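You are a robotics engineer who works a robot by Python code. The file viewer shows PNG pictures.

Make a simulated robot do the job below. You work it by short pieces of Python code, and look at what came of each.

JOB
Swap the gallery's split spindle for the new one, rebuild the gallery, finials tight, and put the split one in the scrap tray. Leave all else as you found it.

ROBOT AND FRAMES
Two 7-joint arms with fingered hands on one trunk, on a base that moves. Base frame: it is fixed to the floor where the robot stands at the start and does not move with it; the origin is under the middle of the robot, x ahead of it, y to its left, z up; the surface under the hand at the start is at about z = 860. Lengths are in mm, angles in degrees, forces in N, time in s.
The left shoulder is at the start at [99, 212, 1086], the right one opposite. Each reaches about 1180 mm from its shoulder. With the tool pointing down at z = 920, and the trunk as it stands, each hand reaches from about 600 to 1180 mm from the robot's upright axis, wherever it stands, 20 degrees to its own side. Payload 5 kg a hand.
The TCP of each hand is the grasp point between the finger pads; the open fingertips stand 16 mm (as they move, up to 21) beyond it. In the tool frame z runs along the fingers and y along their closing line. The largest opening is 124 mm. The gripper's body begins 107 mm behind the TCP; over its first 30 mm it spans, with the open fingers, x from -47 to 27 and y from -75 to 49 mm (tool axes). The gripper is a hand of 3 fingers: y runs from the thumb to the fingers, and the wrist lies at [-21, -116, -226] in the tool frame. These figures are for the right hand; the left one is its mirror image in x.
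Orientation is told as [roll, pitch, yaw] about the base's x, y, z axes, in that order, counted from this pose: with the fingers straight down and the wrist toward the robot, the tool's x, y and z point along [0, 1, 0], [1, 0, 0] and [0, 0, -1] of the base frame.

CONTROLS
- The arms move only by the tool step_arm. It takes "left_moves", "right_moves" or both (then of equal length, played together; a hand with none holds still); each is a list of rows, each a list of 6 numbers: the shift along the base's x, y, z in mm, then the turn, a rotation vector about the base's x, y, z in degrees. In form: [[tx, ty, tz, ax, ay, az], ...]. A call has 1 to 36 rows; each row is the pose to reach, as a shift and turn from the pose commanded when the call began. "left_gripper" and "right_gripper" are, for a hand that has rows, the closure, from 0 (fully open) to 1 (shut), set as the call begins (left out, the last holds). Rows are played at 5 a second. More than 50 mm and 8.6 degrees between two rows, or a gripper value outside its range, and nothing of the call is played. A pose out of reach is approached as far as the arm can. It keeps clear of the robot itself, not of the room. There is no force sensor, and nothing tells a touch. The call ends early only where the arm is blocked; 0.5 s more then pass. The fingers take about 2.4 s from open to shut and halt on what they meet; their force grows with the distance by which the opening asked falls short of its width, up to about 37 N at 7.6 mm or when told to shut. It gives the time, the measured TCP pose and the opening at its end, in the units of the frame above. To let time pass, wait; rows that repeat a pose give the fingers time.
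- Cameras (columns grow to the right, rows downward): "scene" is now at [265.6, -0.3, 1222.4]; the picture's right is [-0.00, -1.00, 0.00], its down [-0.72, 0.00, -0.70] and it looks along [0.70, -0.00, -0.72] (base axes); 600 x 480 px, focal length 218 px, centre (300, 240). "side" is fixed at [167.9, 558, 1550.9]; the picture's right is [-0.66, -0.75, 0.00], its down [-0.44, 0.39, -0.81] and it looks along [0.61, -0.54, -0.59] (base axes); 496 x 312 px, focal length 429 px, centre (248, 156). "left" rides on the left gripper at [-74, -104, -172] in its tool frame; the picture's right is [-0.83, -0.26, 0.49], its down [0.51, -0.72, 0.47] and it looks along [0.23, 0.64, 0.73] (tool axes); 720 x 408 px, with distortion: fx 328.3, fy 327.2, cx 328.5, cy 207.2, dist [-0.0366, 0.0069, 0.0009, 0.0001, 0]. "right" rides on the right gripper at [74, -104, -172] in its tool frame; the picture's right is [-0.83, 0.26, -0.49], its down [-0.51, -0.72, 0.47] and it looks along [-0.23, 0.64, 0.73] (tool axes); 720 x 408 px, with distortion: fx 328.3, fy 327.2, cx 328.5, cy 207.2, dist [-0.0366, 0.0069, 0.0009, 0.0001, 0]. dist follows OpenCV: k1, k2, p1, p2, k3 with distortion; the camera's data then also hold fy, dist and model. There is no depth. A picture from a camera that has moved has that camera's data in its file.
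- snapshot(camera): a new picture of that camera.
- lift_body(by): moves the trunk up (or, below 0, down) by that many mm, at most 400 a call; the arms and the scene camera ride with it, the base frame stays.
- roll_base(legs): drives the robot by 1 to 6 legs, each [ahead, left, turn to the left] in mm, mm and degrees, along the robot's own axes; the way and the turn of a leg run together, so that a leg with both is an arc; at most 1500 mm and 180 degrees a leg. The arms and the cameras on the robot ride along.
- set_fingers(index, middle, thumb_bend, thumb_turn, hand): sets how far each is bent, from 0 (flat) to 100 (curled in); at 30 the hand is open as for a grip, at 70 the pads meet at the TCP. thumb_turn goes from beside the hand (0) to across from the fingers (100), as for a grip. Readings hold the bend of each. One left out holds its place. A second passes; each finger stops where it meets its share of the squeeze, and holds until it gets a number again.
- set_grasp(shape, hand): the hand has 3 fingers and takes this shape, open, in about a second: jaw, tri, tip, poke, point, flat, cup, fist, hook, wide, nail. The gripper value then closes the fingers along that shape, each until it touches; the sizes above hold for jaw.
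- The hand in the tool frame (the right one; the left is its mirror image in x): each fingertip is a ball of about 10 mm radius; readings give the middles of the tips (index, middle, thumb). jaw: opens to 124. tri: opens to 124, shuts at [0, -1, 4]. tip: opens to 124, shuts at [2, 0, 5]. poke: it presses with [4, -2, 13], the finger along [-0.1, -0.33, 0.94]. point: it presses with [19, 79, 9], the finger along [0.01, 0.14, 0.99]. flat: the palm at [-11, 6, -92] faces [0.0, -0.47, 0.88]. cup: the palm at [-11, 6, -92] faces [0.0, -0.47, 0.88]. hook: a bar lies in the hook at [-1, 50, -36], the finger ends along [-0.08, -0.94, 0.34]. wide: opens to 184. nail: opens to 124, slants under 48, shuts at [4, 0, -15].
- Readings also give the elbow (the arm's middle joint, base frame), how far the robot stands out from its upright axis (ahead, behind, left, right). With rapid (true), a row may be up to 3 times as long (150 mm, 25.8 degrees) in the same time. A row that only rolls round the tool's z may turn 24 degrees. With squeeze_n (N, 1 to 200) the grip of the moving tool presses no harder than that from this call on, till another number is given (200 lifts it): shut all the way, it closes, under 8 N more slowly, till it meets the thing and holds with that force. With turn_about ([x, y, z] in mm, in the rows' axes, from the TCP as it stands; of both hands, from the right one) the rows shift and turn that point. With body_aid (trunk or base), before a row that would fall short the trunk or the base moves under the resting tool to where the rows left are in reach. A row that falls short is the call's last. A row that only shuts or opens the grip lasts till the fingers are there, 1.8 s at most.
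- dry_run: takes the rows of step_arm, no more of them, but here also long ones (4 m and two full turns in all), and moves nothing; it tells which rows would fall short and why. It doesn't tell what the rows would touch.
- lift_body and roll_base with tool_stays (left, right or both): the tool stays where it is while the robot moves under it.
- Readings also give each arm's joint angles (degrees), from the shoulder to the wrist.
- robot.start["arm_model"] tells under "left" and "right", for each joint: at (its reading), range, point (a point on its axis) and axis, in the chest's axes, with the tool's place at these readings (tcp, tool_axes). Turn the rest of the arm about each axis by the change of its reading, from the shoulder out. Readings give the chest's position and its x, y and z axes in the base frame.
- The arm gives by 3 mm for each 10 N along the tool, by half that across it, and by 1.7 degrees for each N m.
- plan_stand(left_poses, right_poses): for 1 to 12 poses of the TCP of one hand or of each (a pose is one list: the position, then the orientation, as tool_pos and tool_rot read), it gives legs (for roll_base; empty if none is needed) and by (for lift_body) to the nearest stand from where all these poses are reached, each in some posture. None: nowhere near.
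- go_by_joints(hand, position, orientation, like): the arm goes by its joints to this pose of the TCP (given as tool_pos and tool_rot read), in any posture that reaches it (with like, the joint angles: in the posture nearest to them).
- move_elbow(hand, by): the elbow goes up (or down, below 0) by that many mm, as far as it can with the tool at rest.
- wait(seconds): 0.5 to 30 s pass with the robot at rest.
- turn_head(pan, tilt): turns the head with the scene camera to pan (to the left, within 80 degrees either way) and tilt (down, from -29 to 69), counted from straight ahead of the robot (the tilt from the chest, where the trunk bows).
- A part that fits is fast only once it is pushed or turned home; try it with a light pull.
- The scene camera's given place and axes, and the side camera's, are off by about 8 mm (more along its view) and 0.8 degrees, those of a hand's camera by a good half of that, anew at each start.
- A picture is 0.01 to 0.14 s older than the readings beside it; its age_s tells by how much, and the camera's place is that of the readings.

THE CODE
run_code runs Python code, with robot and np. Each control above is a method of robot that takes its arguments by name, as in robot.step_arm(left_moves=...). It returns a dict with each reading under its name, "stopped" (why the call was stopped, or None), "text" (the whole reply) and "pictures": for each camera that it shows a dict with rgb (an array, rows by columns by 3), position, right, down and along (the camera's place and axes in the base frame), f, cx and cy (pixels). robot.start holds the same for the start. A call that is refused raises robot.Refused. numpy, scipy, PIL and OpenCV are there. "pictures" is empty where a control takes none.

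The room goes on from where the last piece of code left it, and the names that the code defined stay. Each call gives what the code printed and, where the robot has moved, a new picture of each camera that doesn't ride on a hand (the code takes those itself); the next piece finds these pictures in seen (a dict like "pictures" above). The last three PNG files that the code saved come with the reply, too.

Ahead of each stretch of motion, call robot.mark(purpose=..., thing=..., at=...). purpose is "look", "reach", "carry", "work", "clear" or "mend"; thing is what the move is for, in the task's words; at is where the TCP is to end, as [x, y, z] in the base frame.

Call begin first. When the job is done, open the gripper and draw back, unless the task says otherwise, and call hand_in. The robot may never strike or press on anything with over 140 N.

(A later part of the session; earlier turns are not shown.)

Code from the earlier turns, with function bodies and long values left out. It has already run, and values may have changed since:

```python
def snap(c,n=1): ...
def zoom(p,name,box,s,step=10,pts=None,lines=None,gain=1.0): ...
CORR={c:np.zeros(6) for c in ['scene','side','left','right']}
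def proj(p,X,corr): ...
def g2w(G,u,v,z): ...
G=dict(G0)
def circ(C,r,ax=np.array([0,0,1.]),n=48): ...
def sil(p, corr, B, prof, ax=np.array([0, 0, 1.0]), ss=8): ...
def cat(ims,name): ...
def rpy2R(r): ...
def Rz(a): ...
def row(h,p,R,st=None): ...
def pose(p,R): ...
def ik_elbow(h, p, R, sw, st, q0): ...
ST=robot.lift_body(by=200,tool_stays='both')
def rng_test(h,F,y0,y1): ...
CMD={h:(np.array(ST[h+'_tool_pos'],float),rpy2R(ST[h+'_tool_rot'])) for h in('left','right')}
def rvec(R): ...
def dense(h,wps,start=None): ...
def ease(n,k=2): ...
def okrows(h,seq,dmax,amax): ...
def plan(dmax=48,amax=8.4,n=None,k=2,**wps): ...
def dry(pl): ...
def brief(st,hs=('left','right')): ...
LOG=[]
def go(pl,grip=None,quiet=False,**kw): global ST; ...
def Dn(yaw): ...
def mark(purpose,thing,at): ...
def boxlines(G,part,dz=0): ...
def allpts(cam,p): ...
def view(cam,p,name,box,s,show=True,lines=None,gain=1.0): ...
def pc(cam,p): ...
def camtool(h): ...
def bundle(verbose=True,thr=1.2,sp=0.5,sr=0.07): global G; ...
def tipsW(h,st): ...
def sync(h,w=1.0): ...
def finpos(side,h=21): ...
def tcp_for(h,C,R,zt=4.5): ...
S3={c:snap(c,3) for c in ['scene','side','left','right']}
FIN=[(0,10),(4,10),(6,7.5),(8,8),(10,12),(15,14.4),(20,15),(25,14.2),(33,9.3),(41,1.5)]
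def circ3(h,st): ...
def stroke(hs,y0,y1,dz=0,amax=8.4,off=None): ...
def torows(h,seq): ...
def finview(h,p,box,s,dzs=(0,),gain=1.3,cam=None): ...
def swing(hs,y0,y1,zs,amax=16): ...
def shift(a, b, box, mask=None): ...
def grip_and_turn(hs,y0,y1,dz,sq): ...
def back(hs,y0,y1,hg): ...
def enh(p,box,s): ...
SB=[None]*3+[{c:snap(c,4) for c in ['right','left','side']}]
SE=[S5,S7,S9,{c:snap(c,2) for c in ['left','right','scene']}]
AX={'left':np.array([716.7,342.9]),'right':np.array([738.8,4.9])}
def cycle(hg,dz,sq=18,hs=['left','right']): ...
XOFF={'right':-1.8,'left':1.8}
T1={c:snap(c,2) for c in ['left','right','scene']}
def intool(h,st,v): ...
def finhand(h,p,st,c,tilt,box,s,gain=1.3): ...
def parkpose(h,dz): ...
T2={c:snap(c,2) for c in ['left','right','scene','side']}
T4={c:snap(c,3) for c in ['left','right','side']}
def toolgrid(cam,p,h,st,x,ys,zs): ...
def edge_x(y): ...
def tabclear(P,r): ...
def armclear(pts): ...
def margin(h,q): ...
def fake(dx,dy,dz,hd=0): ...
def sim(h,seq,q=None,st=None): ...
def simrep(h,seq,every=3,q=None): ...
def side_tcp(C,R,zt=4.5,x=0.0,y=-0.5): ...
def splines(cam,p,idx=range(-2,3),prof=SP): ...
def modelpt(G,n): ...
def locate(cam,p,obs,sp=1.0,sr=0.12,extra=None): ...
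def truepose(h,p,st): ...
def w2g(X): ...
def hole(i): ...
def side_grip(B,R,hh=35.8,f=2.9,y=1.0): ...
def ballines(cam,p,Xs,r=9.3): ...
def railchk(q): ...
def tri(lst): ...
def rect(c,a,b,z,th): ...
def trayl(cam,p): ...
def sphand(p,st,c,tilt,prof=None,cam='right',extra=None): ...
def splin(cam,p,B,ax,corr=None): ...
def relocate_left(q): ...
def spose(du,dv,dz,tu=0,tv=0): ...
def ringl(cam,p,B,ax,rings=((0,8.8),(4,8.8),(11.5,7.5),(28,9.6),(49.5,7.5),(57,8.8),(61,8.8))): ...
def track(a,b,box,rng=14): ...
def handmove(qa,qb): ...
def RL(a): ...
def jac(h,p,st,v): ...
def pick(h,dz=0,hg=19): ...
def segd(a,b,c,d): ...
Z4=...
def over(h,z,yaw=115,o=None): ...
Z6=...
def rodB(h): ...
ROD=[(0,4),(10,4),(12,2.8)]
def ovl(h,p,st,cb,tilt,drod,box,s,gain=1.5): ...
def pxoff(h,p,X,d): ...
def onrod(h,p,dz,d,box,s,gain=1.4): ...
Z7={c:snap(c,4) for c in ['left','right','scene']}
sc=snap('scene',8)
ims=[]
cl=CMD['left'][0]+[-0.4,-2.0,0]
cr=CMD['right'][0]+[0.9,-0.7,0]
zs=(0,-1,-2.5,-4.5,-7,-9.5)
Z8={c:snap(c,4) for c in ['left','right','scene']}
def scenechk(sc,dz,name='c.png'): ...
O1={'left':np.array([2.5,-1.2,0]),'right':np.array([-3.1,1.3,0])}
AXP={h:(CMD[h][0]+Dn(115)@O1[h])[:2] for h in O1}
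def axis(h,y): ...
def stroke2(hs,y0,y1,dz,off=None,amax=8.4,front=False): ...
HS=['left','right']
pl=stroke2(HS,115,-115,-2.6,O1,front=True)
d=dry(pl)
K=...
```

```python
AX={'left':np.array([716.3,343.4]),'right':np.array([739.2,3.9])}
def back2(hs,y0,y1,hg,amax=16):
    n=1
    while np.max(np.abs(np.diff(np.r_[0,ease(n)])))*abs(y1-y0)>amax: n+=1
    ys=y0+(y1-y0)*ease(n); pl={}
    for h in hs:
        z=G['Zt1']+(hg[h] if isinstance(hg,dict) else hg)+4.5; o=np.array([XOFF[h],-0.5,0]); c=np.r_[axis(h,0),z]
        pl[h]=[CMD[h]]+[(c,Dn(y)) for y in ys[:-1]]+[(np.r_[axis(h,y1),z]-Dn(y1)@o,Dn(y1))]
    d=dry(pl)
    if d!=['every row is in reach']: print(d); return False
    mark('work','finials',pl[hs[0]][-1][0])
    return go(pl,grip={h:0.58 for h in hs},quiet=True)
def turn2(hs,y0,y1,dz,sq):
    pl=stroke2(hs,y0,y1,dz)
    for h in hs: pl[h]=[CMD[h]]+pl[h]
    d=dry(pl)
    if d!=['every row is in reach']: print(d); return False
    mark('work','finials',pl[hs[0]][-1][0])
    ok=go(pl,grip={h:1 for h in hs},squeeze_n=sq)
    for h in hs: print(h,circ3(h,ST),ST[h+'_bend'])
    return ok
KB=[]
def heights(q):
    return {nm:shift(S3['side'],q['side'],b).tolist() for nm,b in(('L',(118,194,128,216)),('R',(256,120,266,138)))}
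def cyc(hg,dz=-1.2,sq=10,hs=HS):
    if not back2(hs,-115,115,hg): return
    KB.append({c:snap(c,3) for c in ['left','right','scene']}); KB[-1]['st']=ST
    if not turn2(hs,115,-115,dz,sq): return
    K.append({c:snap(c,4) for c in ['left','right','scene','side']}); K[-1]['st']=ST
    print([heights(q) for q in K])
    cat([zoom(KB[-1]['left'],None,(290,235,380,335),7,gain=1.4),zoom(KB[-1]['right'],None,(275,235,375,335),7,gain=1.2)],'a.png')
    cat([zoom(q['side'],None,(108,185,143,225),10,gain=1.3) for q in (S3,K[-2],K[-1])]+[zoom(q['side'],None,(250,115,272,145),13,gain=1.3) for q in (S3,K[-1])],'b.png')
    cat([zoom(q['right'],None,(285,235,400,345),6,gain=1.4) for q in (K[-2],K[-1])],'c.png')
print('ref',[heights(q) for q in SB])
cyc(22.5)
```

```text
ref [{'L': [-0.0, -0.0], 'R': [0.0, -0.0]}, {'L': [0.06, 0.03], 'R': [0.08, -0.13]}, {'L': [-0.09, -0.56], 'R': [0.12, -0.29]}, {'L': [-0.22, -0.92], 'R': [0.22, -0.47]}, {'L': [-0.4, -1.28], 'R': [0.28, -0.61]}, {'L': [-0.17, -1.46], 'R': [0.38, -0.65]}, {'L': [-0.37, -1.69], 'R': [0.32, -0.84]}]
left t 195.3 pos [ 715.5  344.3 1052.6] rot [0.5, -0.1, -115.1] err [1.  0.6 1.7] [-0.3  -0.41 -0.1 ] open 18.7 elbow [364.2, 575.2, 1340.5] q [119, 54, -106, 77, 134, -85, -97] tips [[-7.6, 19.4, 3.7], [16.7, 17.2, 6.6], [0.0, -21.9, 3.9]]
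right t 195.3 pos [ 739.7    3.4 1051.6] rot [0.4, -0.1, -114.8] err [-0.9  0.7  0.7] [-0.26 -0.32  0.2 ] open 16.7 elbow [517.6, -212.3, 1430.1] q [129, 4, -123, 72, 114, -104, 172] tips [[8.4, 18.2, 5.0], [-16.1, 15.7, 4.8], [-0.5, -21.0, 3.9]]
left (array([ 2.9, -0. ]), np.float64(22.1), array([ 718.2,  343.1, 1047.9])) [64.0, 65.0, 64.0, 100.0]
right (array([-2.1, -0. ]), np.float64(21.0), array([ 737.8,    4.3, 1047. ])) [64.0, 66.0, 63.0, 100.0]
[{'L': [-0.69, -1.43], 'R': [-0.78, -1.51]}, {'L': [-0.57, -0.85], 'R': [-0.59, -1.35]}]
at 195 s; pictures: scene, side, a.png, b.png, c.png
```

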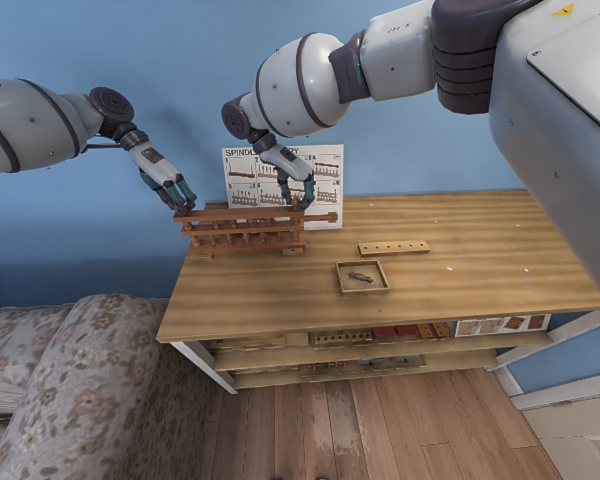

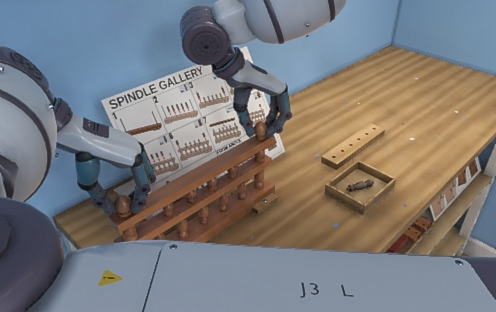

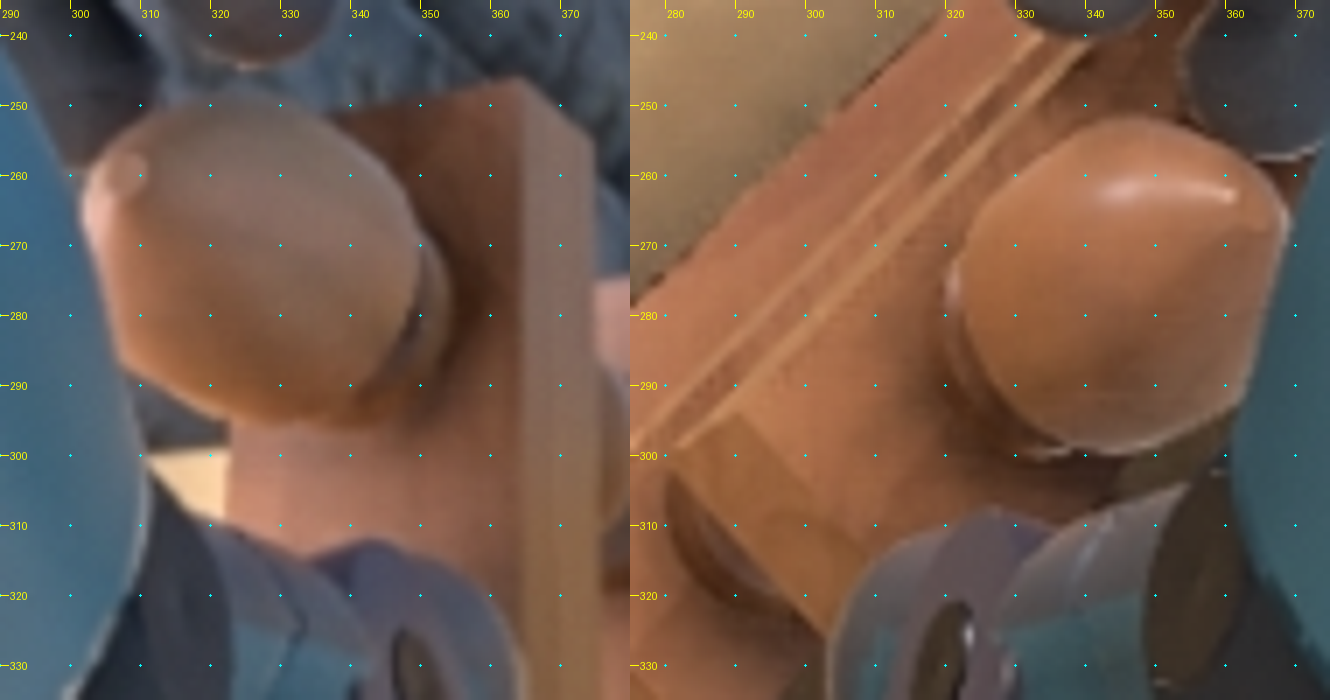

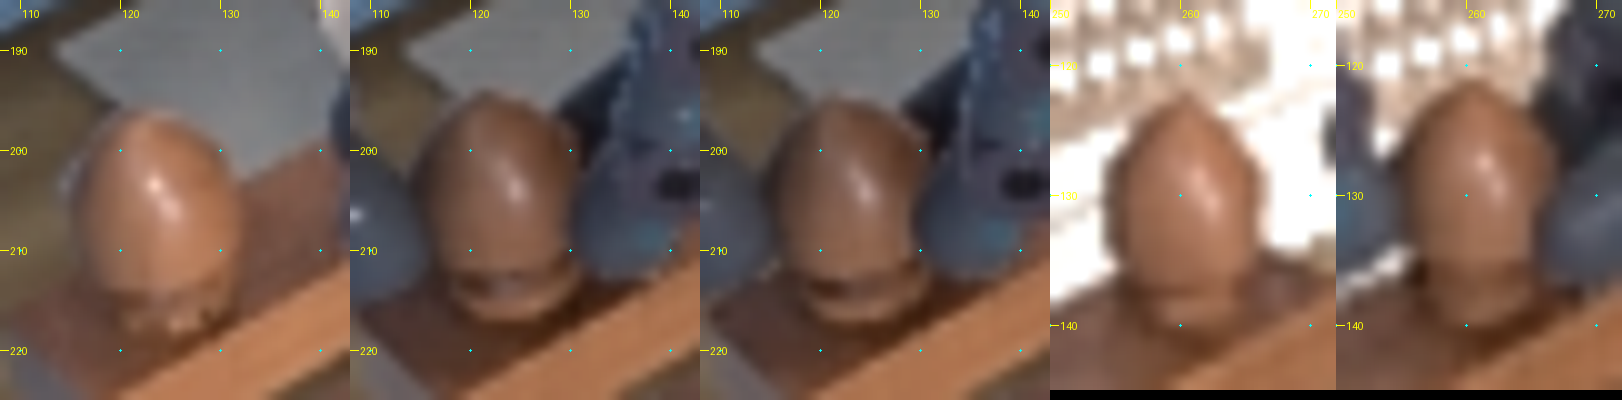

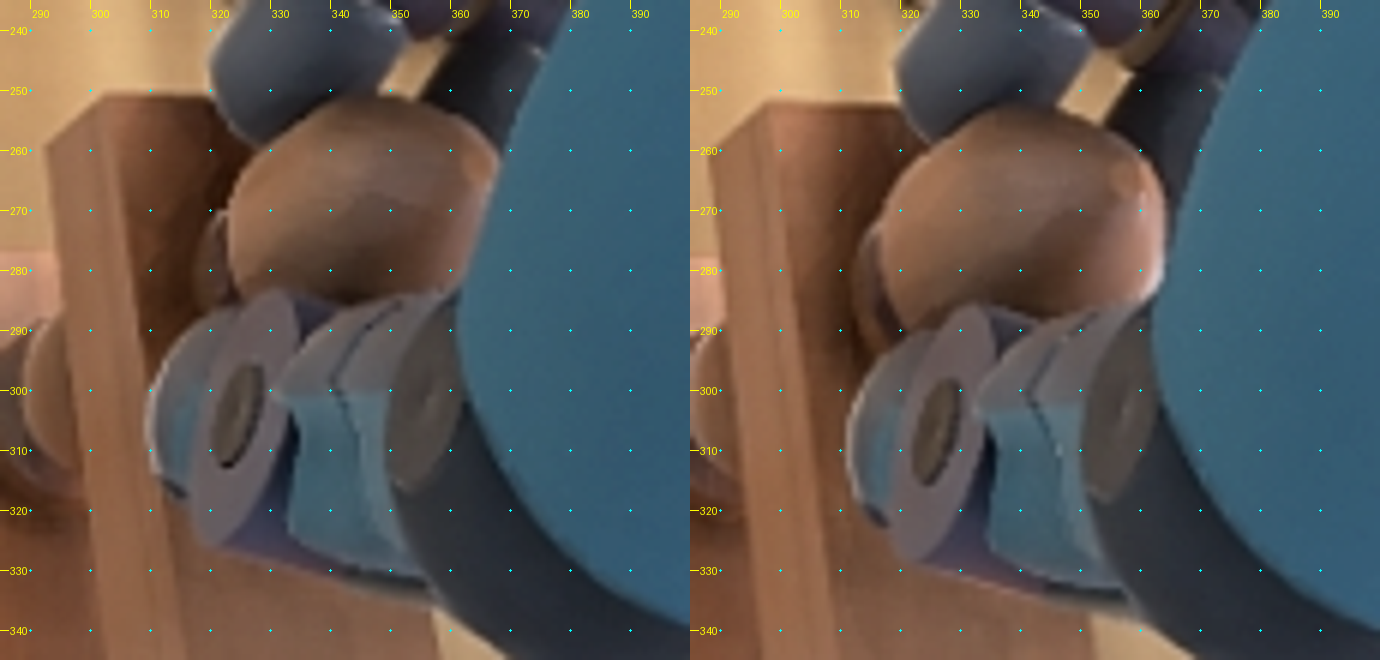

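```python
for l in LOG[-8:]: print(l['time_s'],l['chest position'],l['trunk travel left (down, up)'],l['robot x, y, heading'])
TC={}
for h in HS:
    acc={k:[] for k in('position','right','down','along')}
    for q in [Z4,Z6,Z7,Z8,K[0],K[1],KB[0],T1,T2,T4]:
        R=rpy2R(q['st'][h+'_tool_rot']); P_=np.array(q['st'][h+'_tool_pos'])
        acc['position'].append(R.T@(np.array(q[h]['position'])-P_))
        for k in('right','down','along'): acc[k].append(R.T@np.array(q[h][k]))
    TC[h]=dict(Z6[h]); TC[h].update({k:np.mean(v,0) for k,v in acc.items()}); print(h,TC[h]['position'].round(1),np.std(acc['position'],0).round(1))
def finov(h,p,o,zb,s=7,gain=1.4):
    ax=np.array([0,0,-1.]); B=np.array([o[0],o[1],zb])
    return zoom(p,None,(290,235,380,325) if h=='left' else (295,235,385,325),s,lines=[sil(TC[h],CORR[h],B,FIN,ax),proj(TC[h],circ(B+41*ax,2,ax),CORR[h])],gain=gain)
zb={h:KB[0]['st'][h+'_tool_pos'][2]-G['Zt1']-3.5 for h in HS}; print(zb,[KB[0]['st'][h+'_tool_pos'] for h in HS])
cat([finov('left',KB[0]['left'],(1.8,1.8),zb['left']),finov('right',KB[0]['right'],(-4,0.8),zb['right'])],'a.png')
```

```text
165.9 [40.5, -0.8, 1297.2] [-479.0, 84.0] [0.7, 0.9, -0.2]
166.6 [39.1, 0.3, 1298.5] [-479.0, 84.0] [0.7, 0.9, -0.2]
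171.5 [39.6, 0.2, 1297.9] [-479.0, 84.0] [0.7, 0.9, -0.2]
172.8 [39.8, 0.4, 1298.2] [-479.0, 84.0] [0.7, 0.9, -0.2]
174.5 [39.6, 0.6, 1298.1] [-479.0, 84.0] [0.7, 0.9, -0.2]
181.3 [38.9, -0.3, 1301.4] [-479.0, 84.0] [0.6, 0.9, -0.2]
187.0 [38.7, -0.1, 1302.5] [-484.0, 80.0] [0.5, 0.9, -0.2]
195.3 [34.6, 1.6, 1308.1] [-484.0, 80.0] [0.6, 0.9, -0.2]
left [ -73.5 -104.9 -170.5] [1.2 1.4 0.8]
right [  73.8 -104.6 -170.5] [0.6 1.3 0.5]
{'left': np.float64(22.44557138734899), 'right': np.float64(23.94557138734899)} [[718.8, 339.5, 1051.0], [736.5, 1.9, 1052.5]]
at 195 s; pictures: a.png
```

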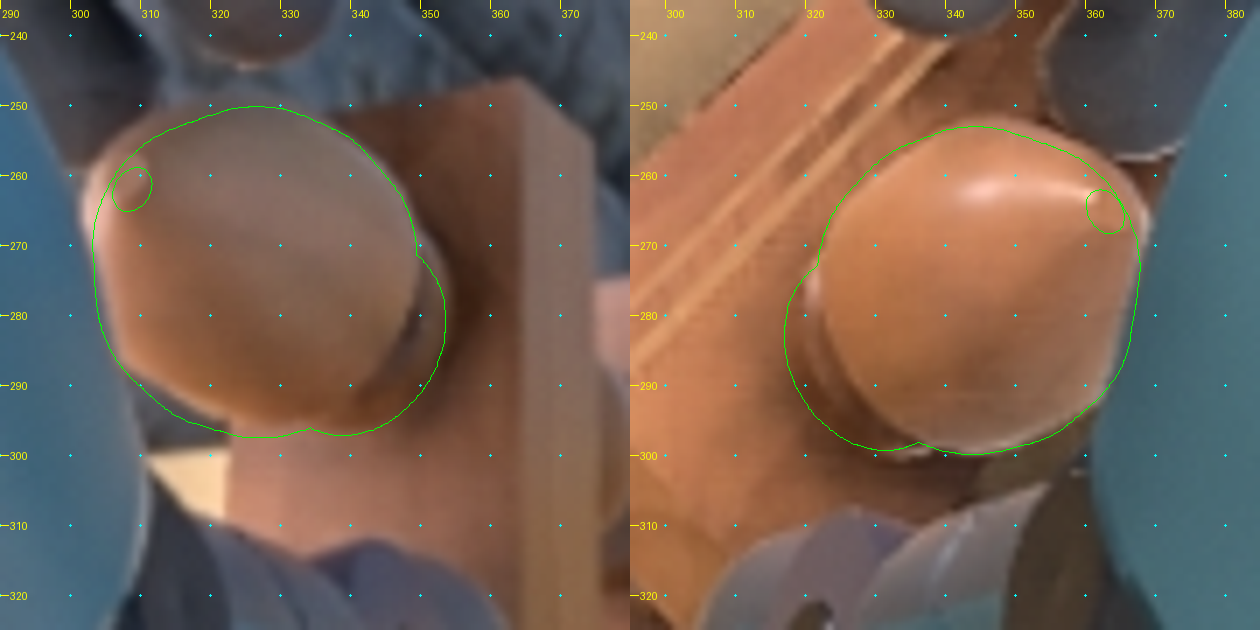

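```python
AXP={'left':np.array([716.7,342.4]),'right':np.array([740.2,4.2])}
AX={'left':np.array([716.6,343.3]),'right':np.array([738.9,4.2])}
cyc(21.5)
cyc(21.0)
zb={h:KB[-1]['st'][h+'_tool_pos'][2]-G['Zt1']-2.3 for h in HS}; print(zb,[KB[-1]['st'][h+'_tool_pos'] for h in HS],ST['chest position'])
cat([finov(h,q[h],(XOFF[h],-0.5),zb[h],4) for q in KB[-2:] for h in HS],'a.png')
```

```text
left t 208.9 pos [ 715.1  343.6 1050.1] rot [0.3, 0.0, -115.1] err [ 0.3 -0.   0.2] [-0.13 -0.27 -0.1 ] open 18.0 elbow [364.9, 574.7, 1333.9] q [118, 53, -105, 77, 133, -85, -97] tips [[-7.7, 17.0, 4.2], [15.6, 16.1, 5.0], [-0.2, -23.7, 4.1]]
right t 208.9 pos [ 740.8    3.6 1050.7] rot [0.2, 0.3, -114.9] err [0.5 0.6 0.8] [ 0.19 -0.31  0.1 ] open 16.2 elbow [518.6, -212.7, 1425.5] q [128, 4, -123, 72, 113, -104, 172] tips [[8.6, 19.4, 5.5], [-16.0, 16.2, 3.9], [0.8, -22.3, 3.9]]
left (array([ 3.2, -2. ]), np.float64(21.9), array([ 718.9,  344.1, 1045.7])) [66.0, 66.0, 63.0, 100.0]
right (array([-1.3, -0.3]), np.float64(22.1), array([ 739.7,    4.5, 1046.3])) [64.0, 66.0, 64.0, 100.0]
[{'L': [-0.69, -1.43], 'R': [-0.78, -1.51]}, {'L': [-0.57, -0.85], 'R': [-0.59, -1.35]}, {'L': [-0.56, -0.49], 'R': [-0.53, -0.86]}]
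left t 222.6 pos [ 714.8  343.  1051.2] rot [0.4, -0.2, -115.3] err [ 0.  -0.6  1.8] [-0.35 -0.28 -0.3 ] open 19.5 elbow [363.7, 573.0, 1335.7] q [118, 53, -106, 77, 134, -85, -98] tips [[-8.5, 16.6, 5.3], [16.3, 16.5, 4.2], [-2.4, -21.4, 3.3]]
right t 222.6 pos [ 742.5    3.1 1052.9] rot [0.6, -0.1, -115.0] err [2.2 0.1 3.5] [-0.34 -0.5   0.  ] open 18.8 elbow [513.9, -210.3, 1430.0] q [128, 3, -124, 72, 114, -104, 172] tips [[8.8, 18.3, 6.1], [-16.8, 15.4, 5.0], [0.4, -21.4, 2.9]]
left (array([ 3.8, -0.9]), np.float64(21.4), array([ 718.7,  342.2, 1047. ])) [65.0, 66.0, 62.0, 100.0]
right (array([-2.1, -0.1]), np.float64(21.4), array([ 740.7,    4.1, 1048.2])) [64.0, 65.0, 61.0, 100.0]
[{'L': [-0.69, -1.43], 'R': [-0.78, -1.51]}, {'L': [-0.57, -0.85], 'R': [-0.59, -1.35]}, {'L': [-0.56, -0.49], 'R': [-0.53, -0.86]}, {'L': [-0.63, -0.44], 'R': [-0.54, -0.48]}]
{'left': np.float64(25.7455713873489), 'right': np.float64(27.7455713873489)} [[719.4, 342.5, 1053.1], [739.0, 4.4, 1055.1]] [33.4, 0.9, 1313.0]
at 223 s; pictures: scene, side, b.png, c.png, a.png
```

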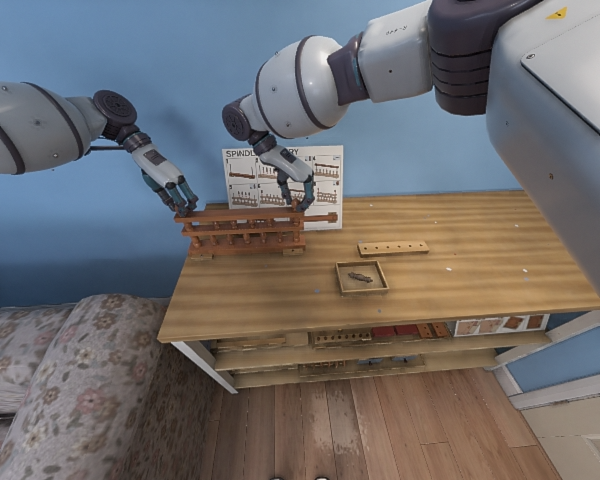

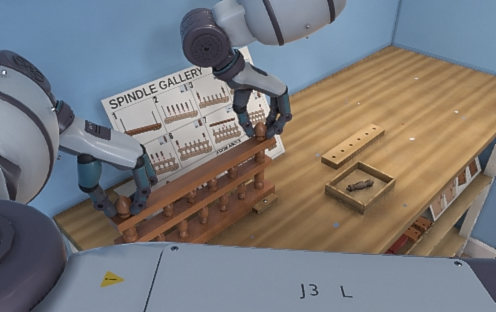

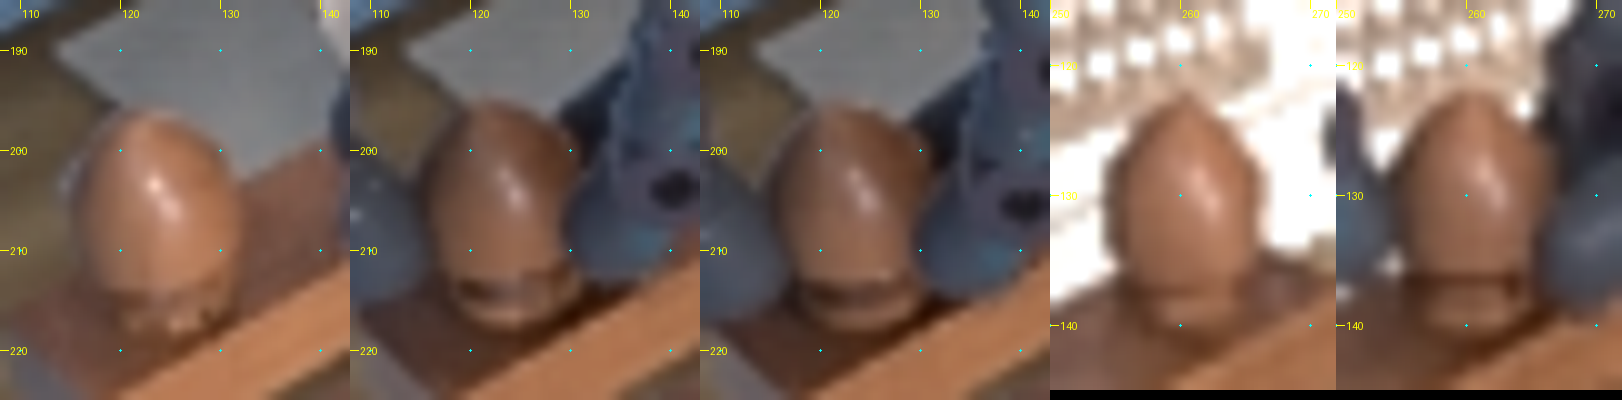

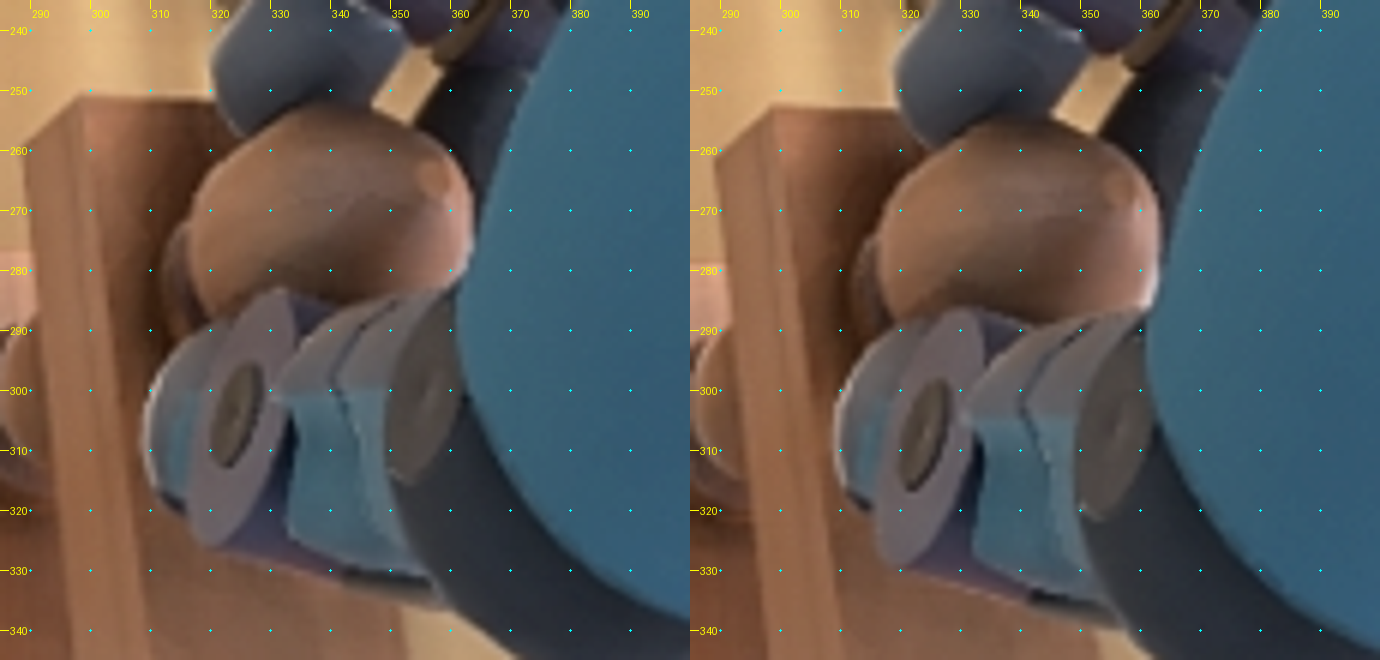

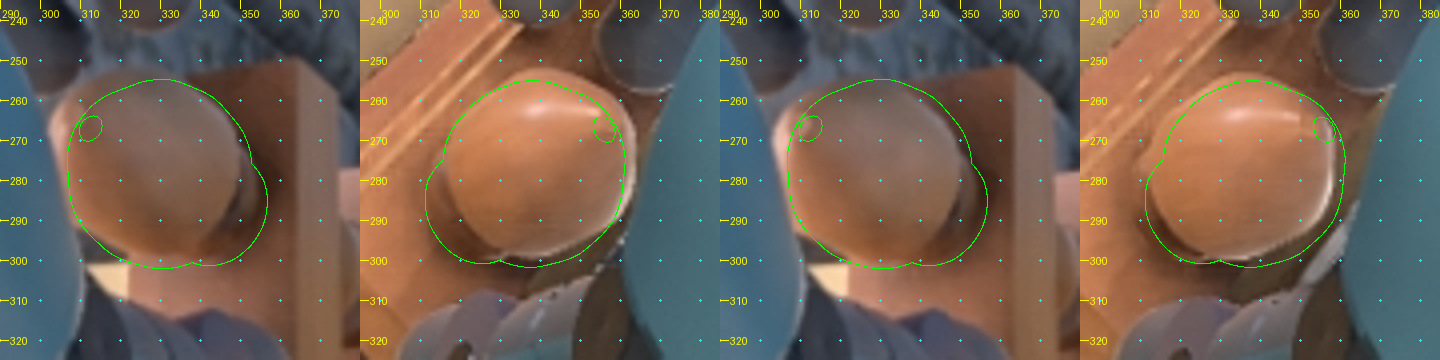

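```python
CMD['left']=(CMD['left'][0]+[0.3,-0.2,2.0],CMD['left'][1]); CMD['right']=(CMD['right'][0]+[1.4,0.2,3.7],CMD['right'][1])
XOFF={'left':1.2,'right':-2.4}
AXP={'left':np.array([715.3,341.8]),'right':np.array([739.9,4.2])}
AX={'left':np.array([717.6,343.2]),'right':np.array([739.4,4.2])}
cyc(20.5,dz=-1.0,sq=14)
zb={h:KB[-1]['st'][h+'_tool_pos'][2]-G['Zt1']-1.5 for h in HS}; print(zb,[KB[-1]['st'][h+'_tool_pos'] for h in HS],ST['chest position'])
cat([finov(h,KB[-1][h],(XOFF[h],-0.5),zb[h],7) for h in HS],'a.png')
cat([zoom(q['left'],None,(285,235,400,345),6,gain=1.4) for q in (K[-2],K[-1])],'b.png')
```

```text
left t 236.9 pos [ 718.1  342.1 1046.3] rot [0.1, 0.0, -115.2] err [ 1.8 -1.2 -2.8] [-0.04 -0.09 -0.2 ] open 16.5 elbow [368.1, 570.5, 1335.6] q [117, 53, -105, 76, 134, -85, -98] tips [[-9.2, 19.6, 4.6], [16.2, 14.1, 4.7], [-1.5, -21.5, 4.1]]
right t 236.9 pos [7.4200e+02 9.0000e-01 1.0459e+03] rot [0.4, 0.0, -115.0] err [ 0.6 -1.8 -3.2] [-0.17 -0.36  0.  ] open 18.6 elbow [515.5, -213.1, 1428.4] q [127, 4, -123, 71, 113, -104, 172] tips [[9.3, 15.1, 4.5], [-16.0, 16.8, 3.9], [1.0, -22.1, 2.5]]
left (array([-0.1,  0. ]), np.float64(21.6), array([ 718. ,  342.1, 1041.8])) [63.0, 68.0, 63.0, 100.0]
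right (array([-4.5, -1.3]), np.float64(21.5), array([ 738.5,    4. , 1042.2])) [67.0, 66.0, 62.0, 100.0]
[{'L': [-0.69, -1.43], 'R': [-0.78, -1.51]}, {'L': [-0.57, -0.85], 'R': [-0.59, -1.35]}, {'L': [-0.56, -0.49], 'R': [-0.53, -0.86]}, {'L': [-0.63, -0.44], 'R': [-0.54, -0.48]}, {'L': [-0.39, 0.2], 'R': [-0.83, -0.51]}]
{'left': np.float64(20.845571387349082), 'right': np.float64(21.145571387349037)} [[715.2, 341.9, 1047.4], [737.2, 2.8, 1047.7]] [33.4, -0.7, 1315.9]
at 237 s; pictures: scene, side, c.png, a.png, b.png
```

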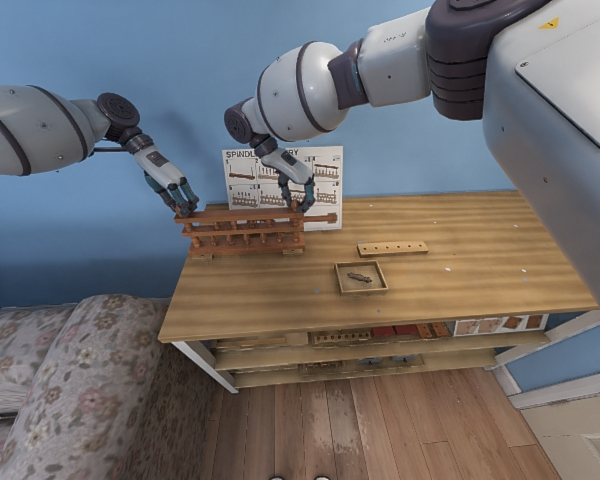

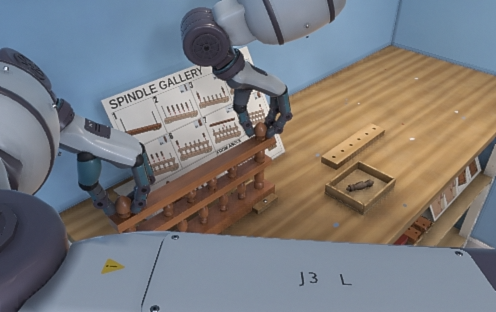

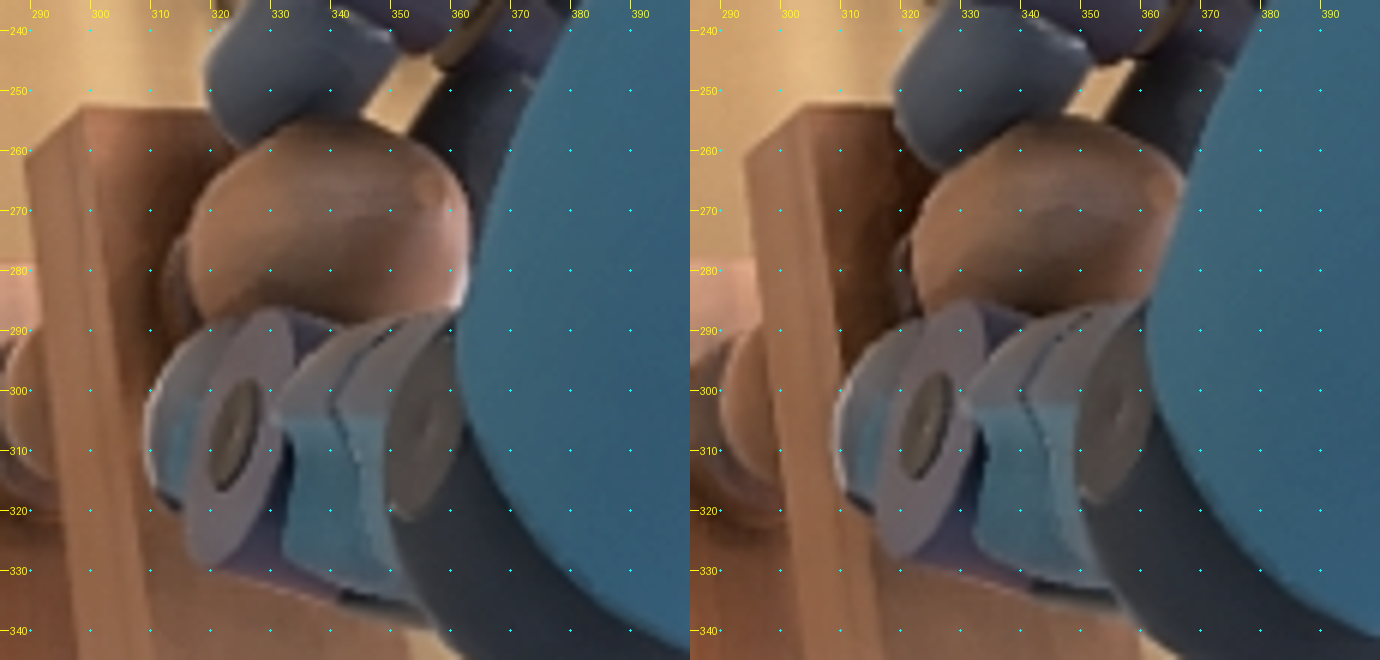

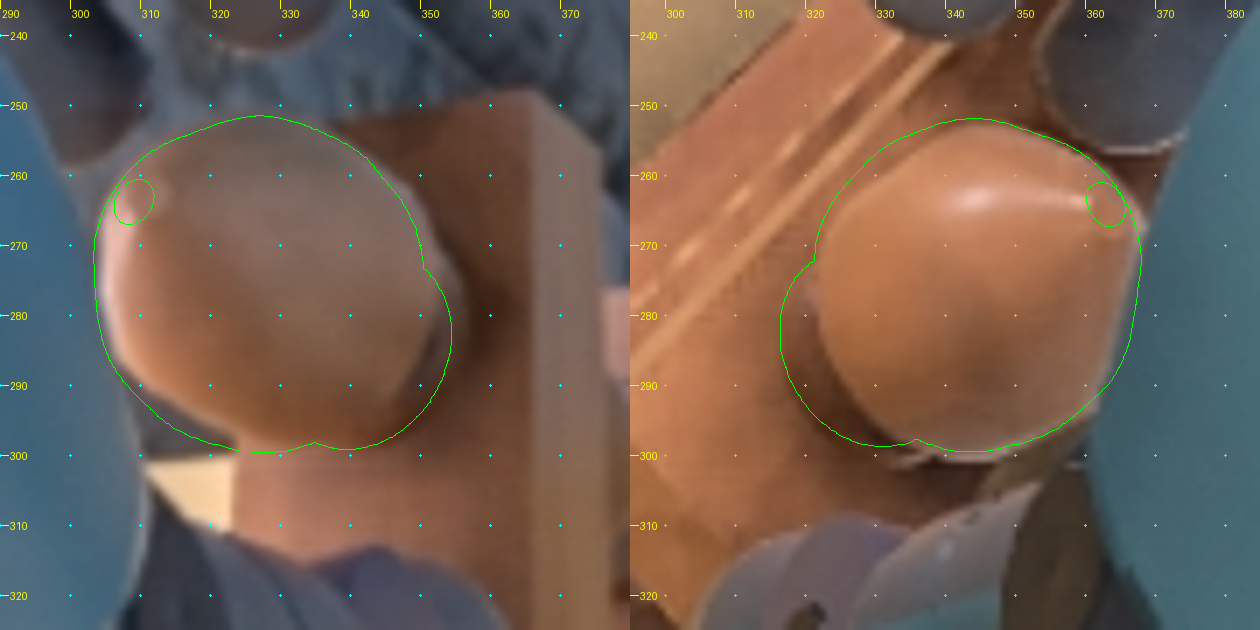

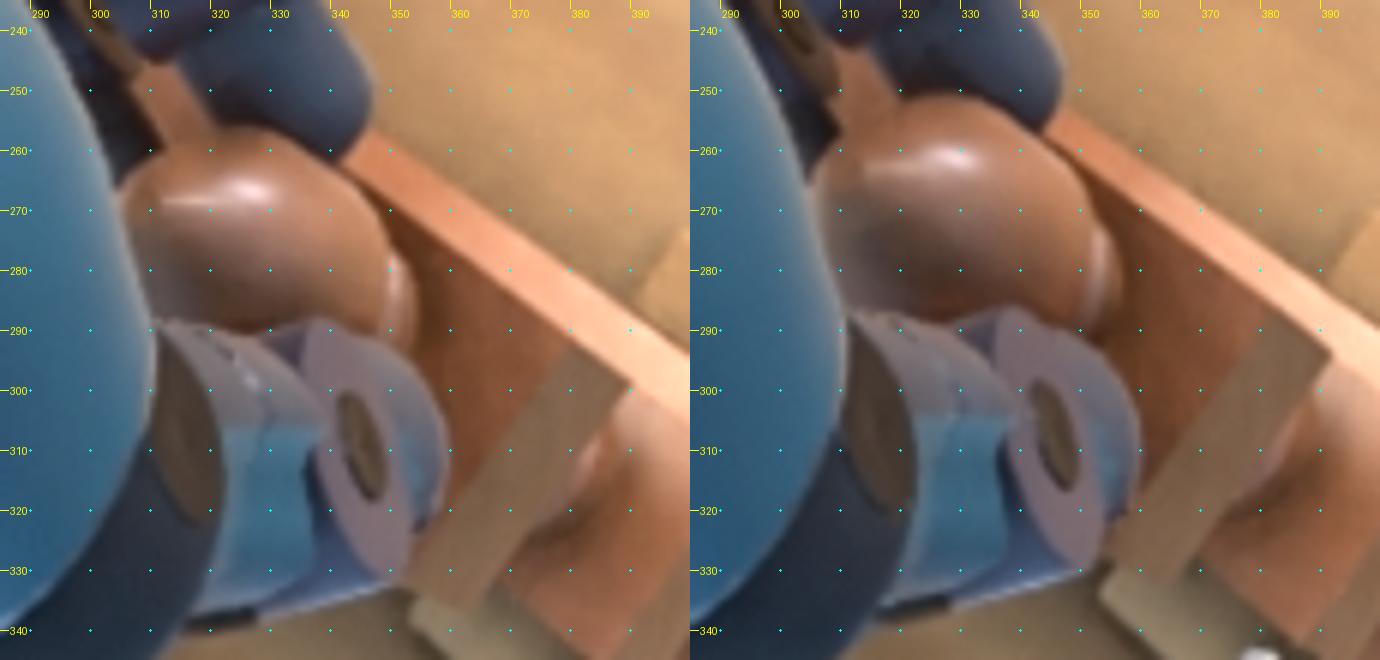

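```python
CMD['left']=(CMD['left'][0]+[0.3,-0.3,-2.4],CMD['left'][1]); CMD['right']=(CMD['right'][0]+[-0.4,-0.9,-3.0],CMD['right'][1])
XOFF={'left':1.2,'right':-2.2}
AXP={'left':np.array([715.8,341.9]),'right':np.array([739.7,4.0])}
AX={'left':np.array([718.0,342.8]),'right':np.array([739.2,4.0])}
cyc(20.0,dz=-0.8,sq=22)
zb={h:KB[-1]['st'][h+'_tool_pos'][2]-G['Zt1']-0.8 for h in HS}; print(zb,[KB[-1]['st'][h+'_tool_pos'] for h in HS],ST['chest position'])
cat([finov(h,KB[-1][h],(XOFF[h],-0.5),zb[h],7) for h in HS],'a.png')
cat([zoom(q['left'],None,(285,235,400,345),6,gain=1.4) for q in (K[-2],K[-1])],'b.png')
```

```text
left t 250.3 pos [ 716.4  343.8 1049.5] rot [0.5, 0.1, -115.1] err [-0.3  0.9  0.7] [-0.12 -0.5  -0.1 ] open 20.5 elbow [366.1, 573.9, 1333.7] q [118, 53, -106, 77, 134, -85, -97] tips [[-9.3, 18.3, 4.9], [15.0, 14.5, 3.8], [-1.8, -21.1, 2.8]]
right t 250.3 pos [ 740.8    2.1 1048.1] rot [0.5, -0.1, -115.0] err [-0.2 -0.5 -0.7] [-0.3  -0.41  0.  ] open 17.4 elbow [518.7, -212.7, 1430.5] q [128, 4, -123, 72, 113, -104, 172] tips [[10.5, 15.6, 3.8], [-16.3, 16.2, 4.8], [3.3, -21.3, 2.4]]
left (array([ 0.2, -0.3]), np.float64(20.9), array([ 716.8,  344. , 1045.7])) [65.0, 68.0, 62.0, 100.0]
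right (array([-3.3, -0.9]), np.float64(21.5), array([ 738.2,    4.2, 1044.4])) [67.0, 66.0, 63.0, 100.0]
[{'L': [-0.69, -1.43], 'R': [-0.78, -1.51]}, {'L': [-0.57, -0.85], 'R': [-0.59, -1.35]}, {'L': [-0.56, -0.49], 'R': [-0.53, -0.86]}, {'L': [-0.63, -0.44], 'R': [-0.54, -0.48]}, {'L': [-0.39, 0.2], 'R': [-0.83, -0.51]}, {'L': [-0.36, 0.49], 'R': [-0.94, 0.42]}]
{'left': np.float64(20.845571387349036), 'right': np.float64(20.54557138734908)} [[714.9, 342.4, 1046.7], [733.2, 3.7, 1046.4]] [34.0, 0.4, 1310.6]
at 250 s; pictures: scene, side, c.png, a.png, b.png
```

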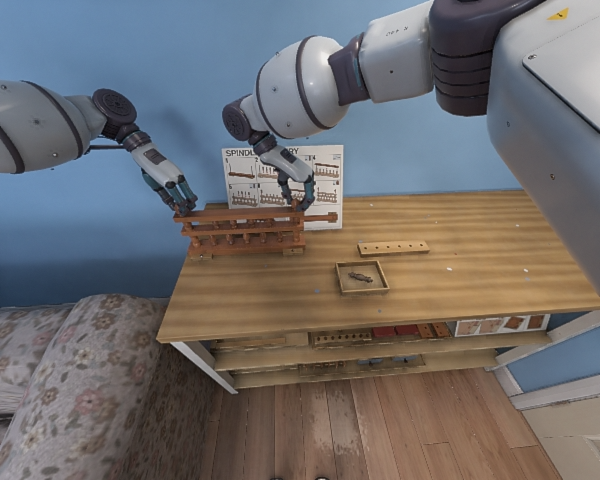

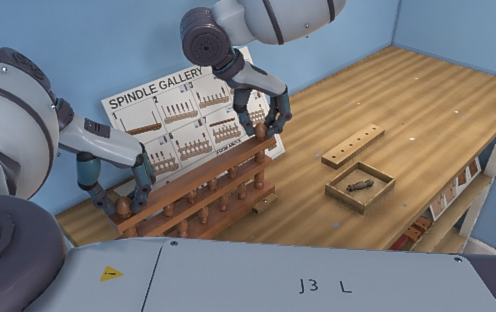

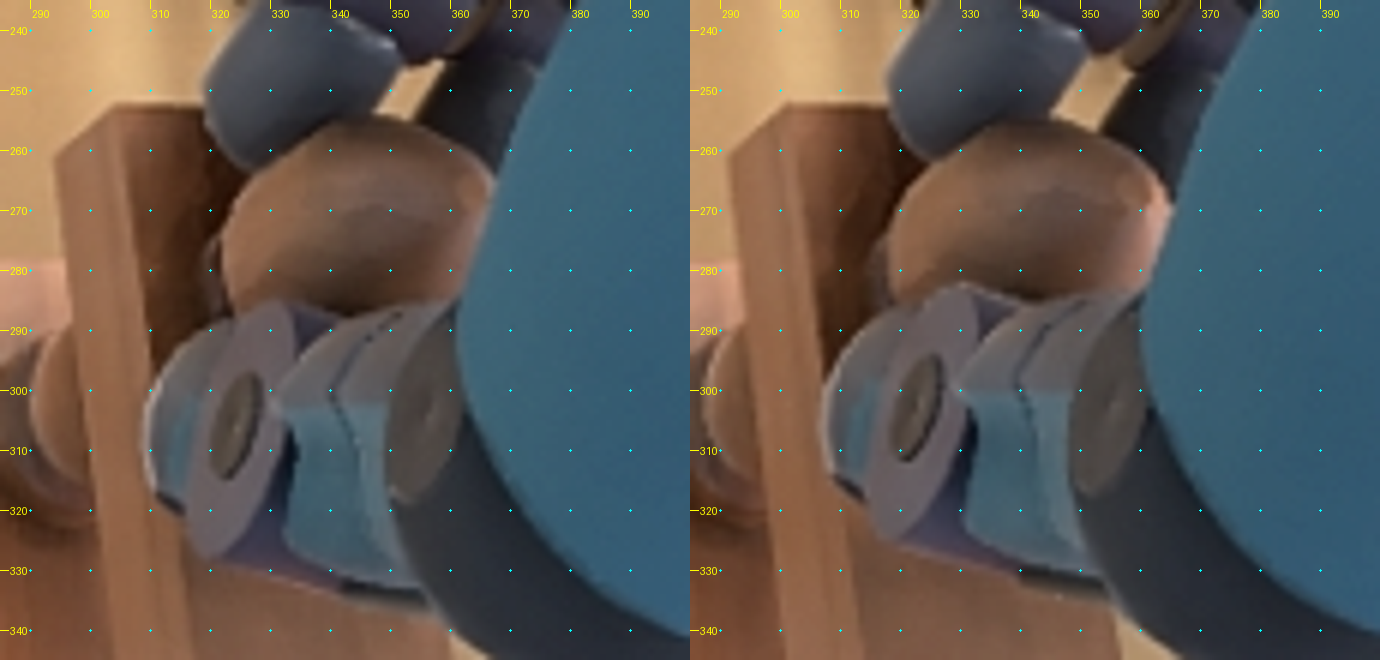

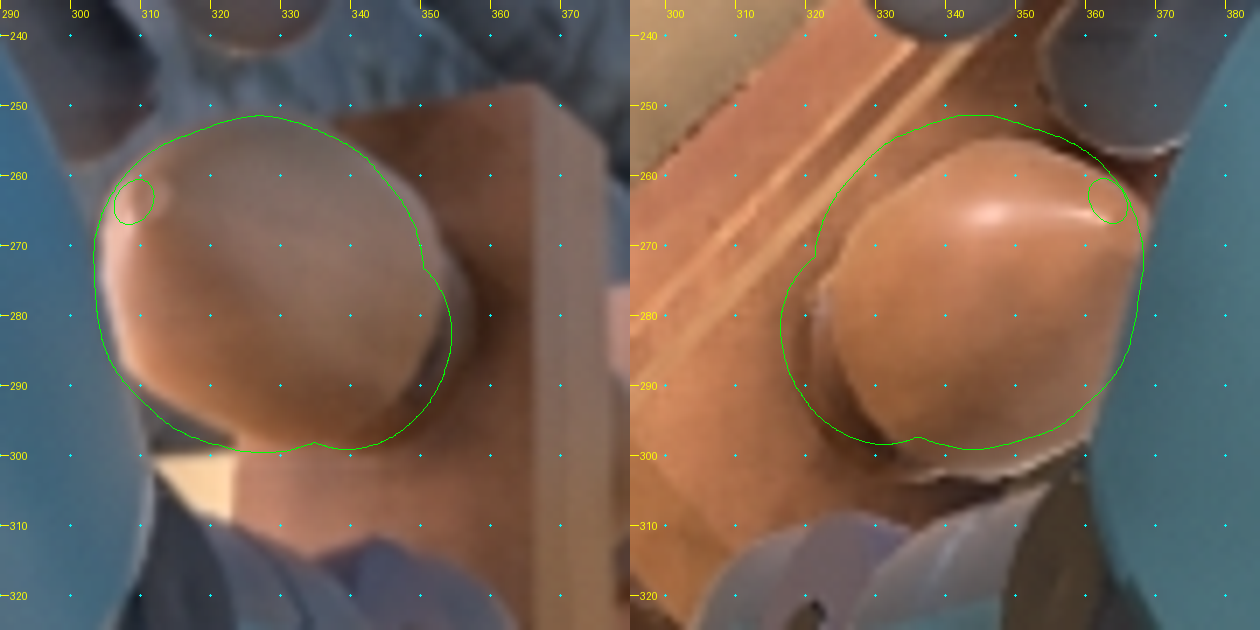

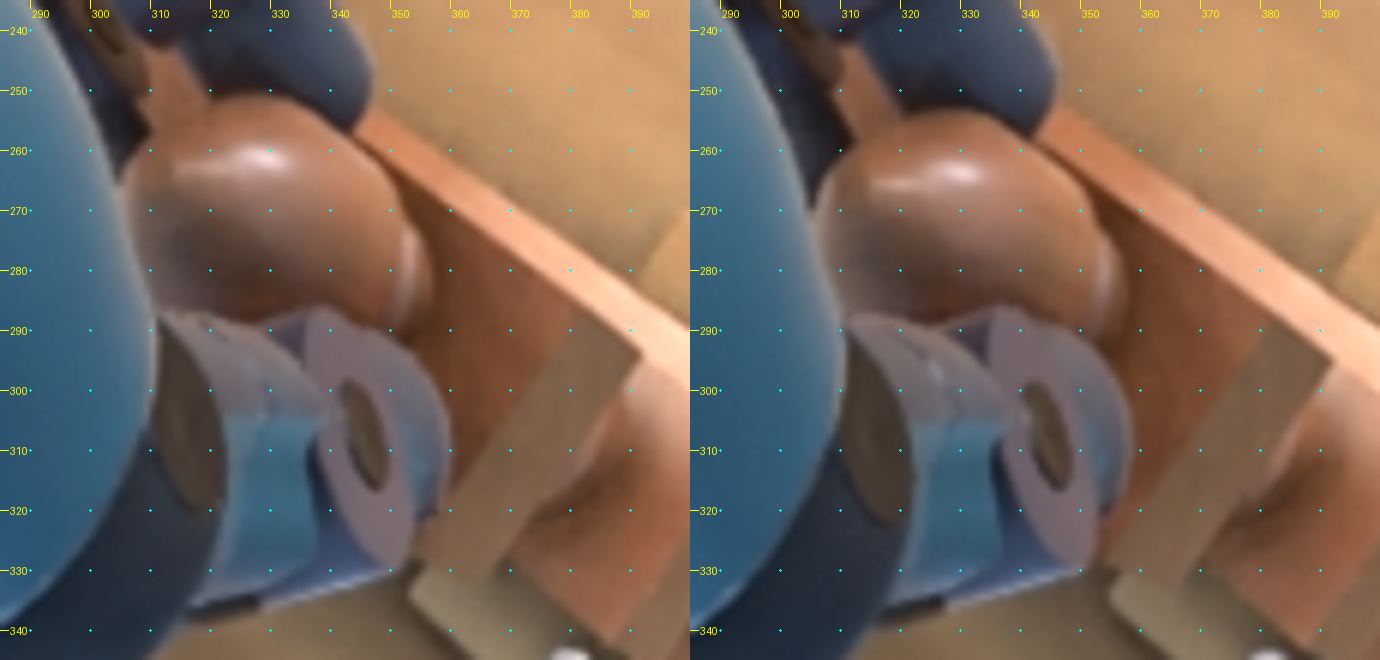

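```python
mark('work','finials',CMD['left'][0])
go({h:[CMD[h]] for h in HS},grip={h:0.58 for h in HS},quiet=True)
KO=[{c:snap(c,8) for c in ['side','right','left']}]; KO[-1]['st']=ST
print('now',heights(KO[-1])); print('ref',[heights(q) for q in SB])
for i in range(4): print(i,shift(SB[i]['side'],KO[-1]['side'],(118,193,133,218)),shift(SB[i]['side'],KO[-1]['side'],(254,120,267,140)),'rail',shift(SB[i]['side'],KO[-1]['side'],(150,185,200,215)),shift(SB[i]['side'],KO[-1]['side'],(235,140,278,165)))
cat([zoom(q['side'],None,(110,190,138,224),12,gain=1.3) for q in (SB[0],SB[1],SB[2],KO[-1])],'a.png')
cat([zoom(q['side'],None,(250,117,272,145),15,gain=1.1) for q in (SB[0],SB[1],SB[2],KO[-1])],'b.png')
cat([zoom(q['right'],None,(285,240,370,310),8,gain=1.6) for q in (S3,KO[-1])],'c.png')
```

```text
now {'L': [-0.04, 0.39], 'R': [-0.02, -0.01]}
ref [{'L': [-0.0, -0.0], 'R': [0.0, -0.0]}, {'L': [0.06, 0.03], 'R': [0.08, -0.13]}, {'L': [-0.09, -0.56], 'R': [0.12, -0.29]}, {'L': [-0.22, -0.92], 'R': [0.22, -0.47]}, {'L': [-0.4, -1.28], 'R': [0.28, -0.61]}, {'L': [-0.17, -1.46], 'R': [0.38, -0.65]}, {'L': [-0.37, -1.69], 'R': [0.32, -0.84]}]
0 [-0.18  0.12] [ 0.02 -0.02] rail [-0.41 -0.16] [-0.04 -0.1 ]
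1 [-0.13  0.11] [-0.03  0.1 ] rail [-0.01 -0.19] [-0.04 -0.07]
2 [-0.11  0.39] [-0.05  0.28] rail [-0.13 -0.26] [-0.04 -0.08]
3 [-0.03  0.59] [-0.07  0.45] rail [-0.18 -0.14] [-0.05 -0.08]
at 252 s; pictures: scene, side, a.png, b.png, c.png
```

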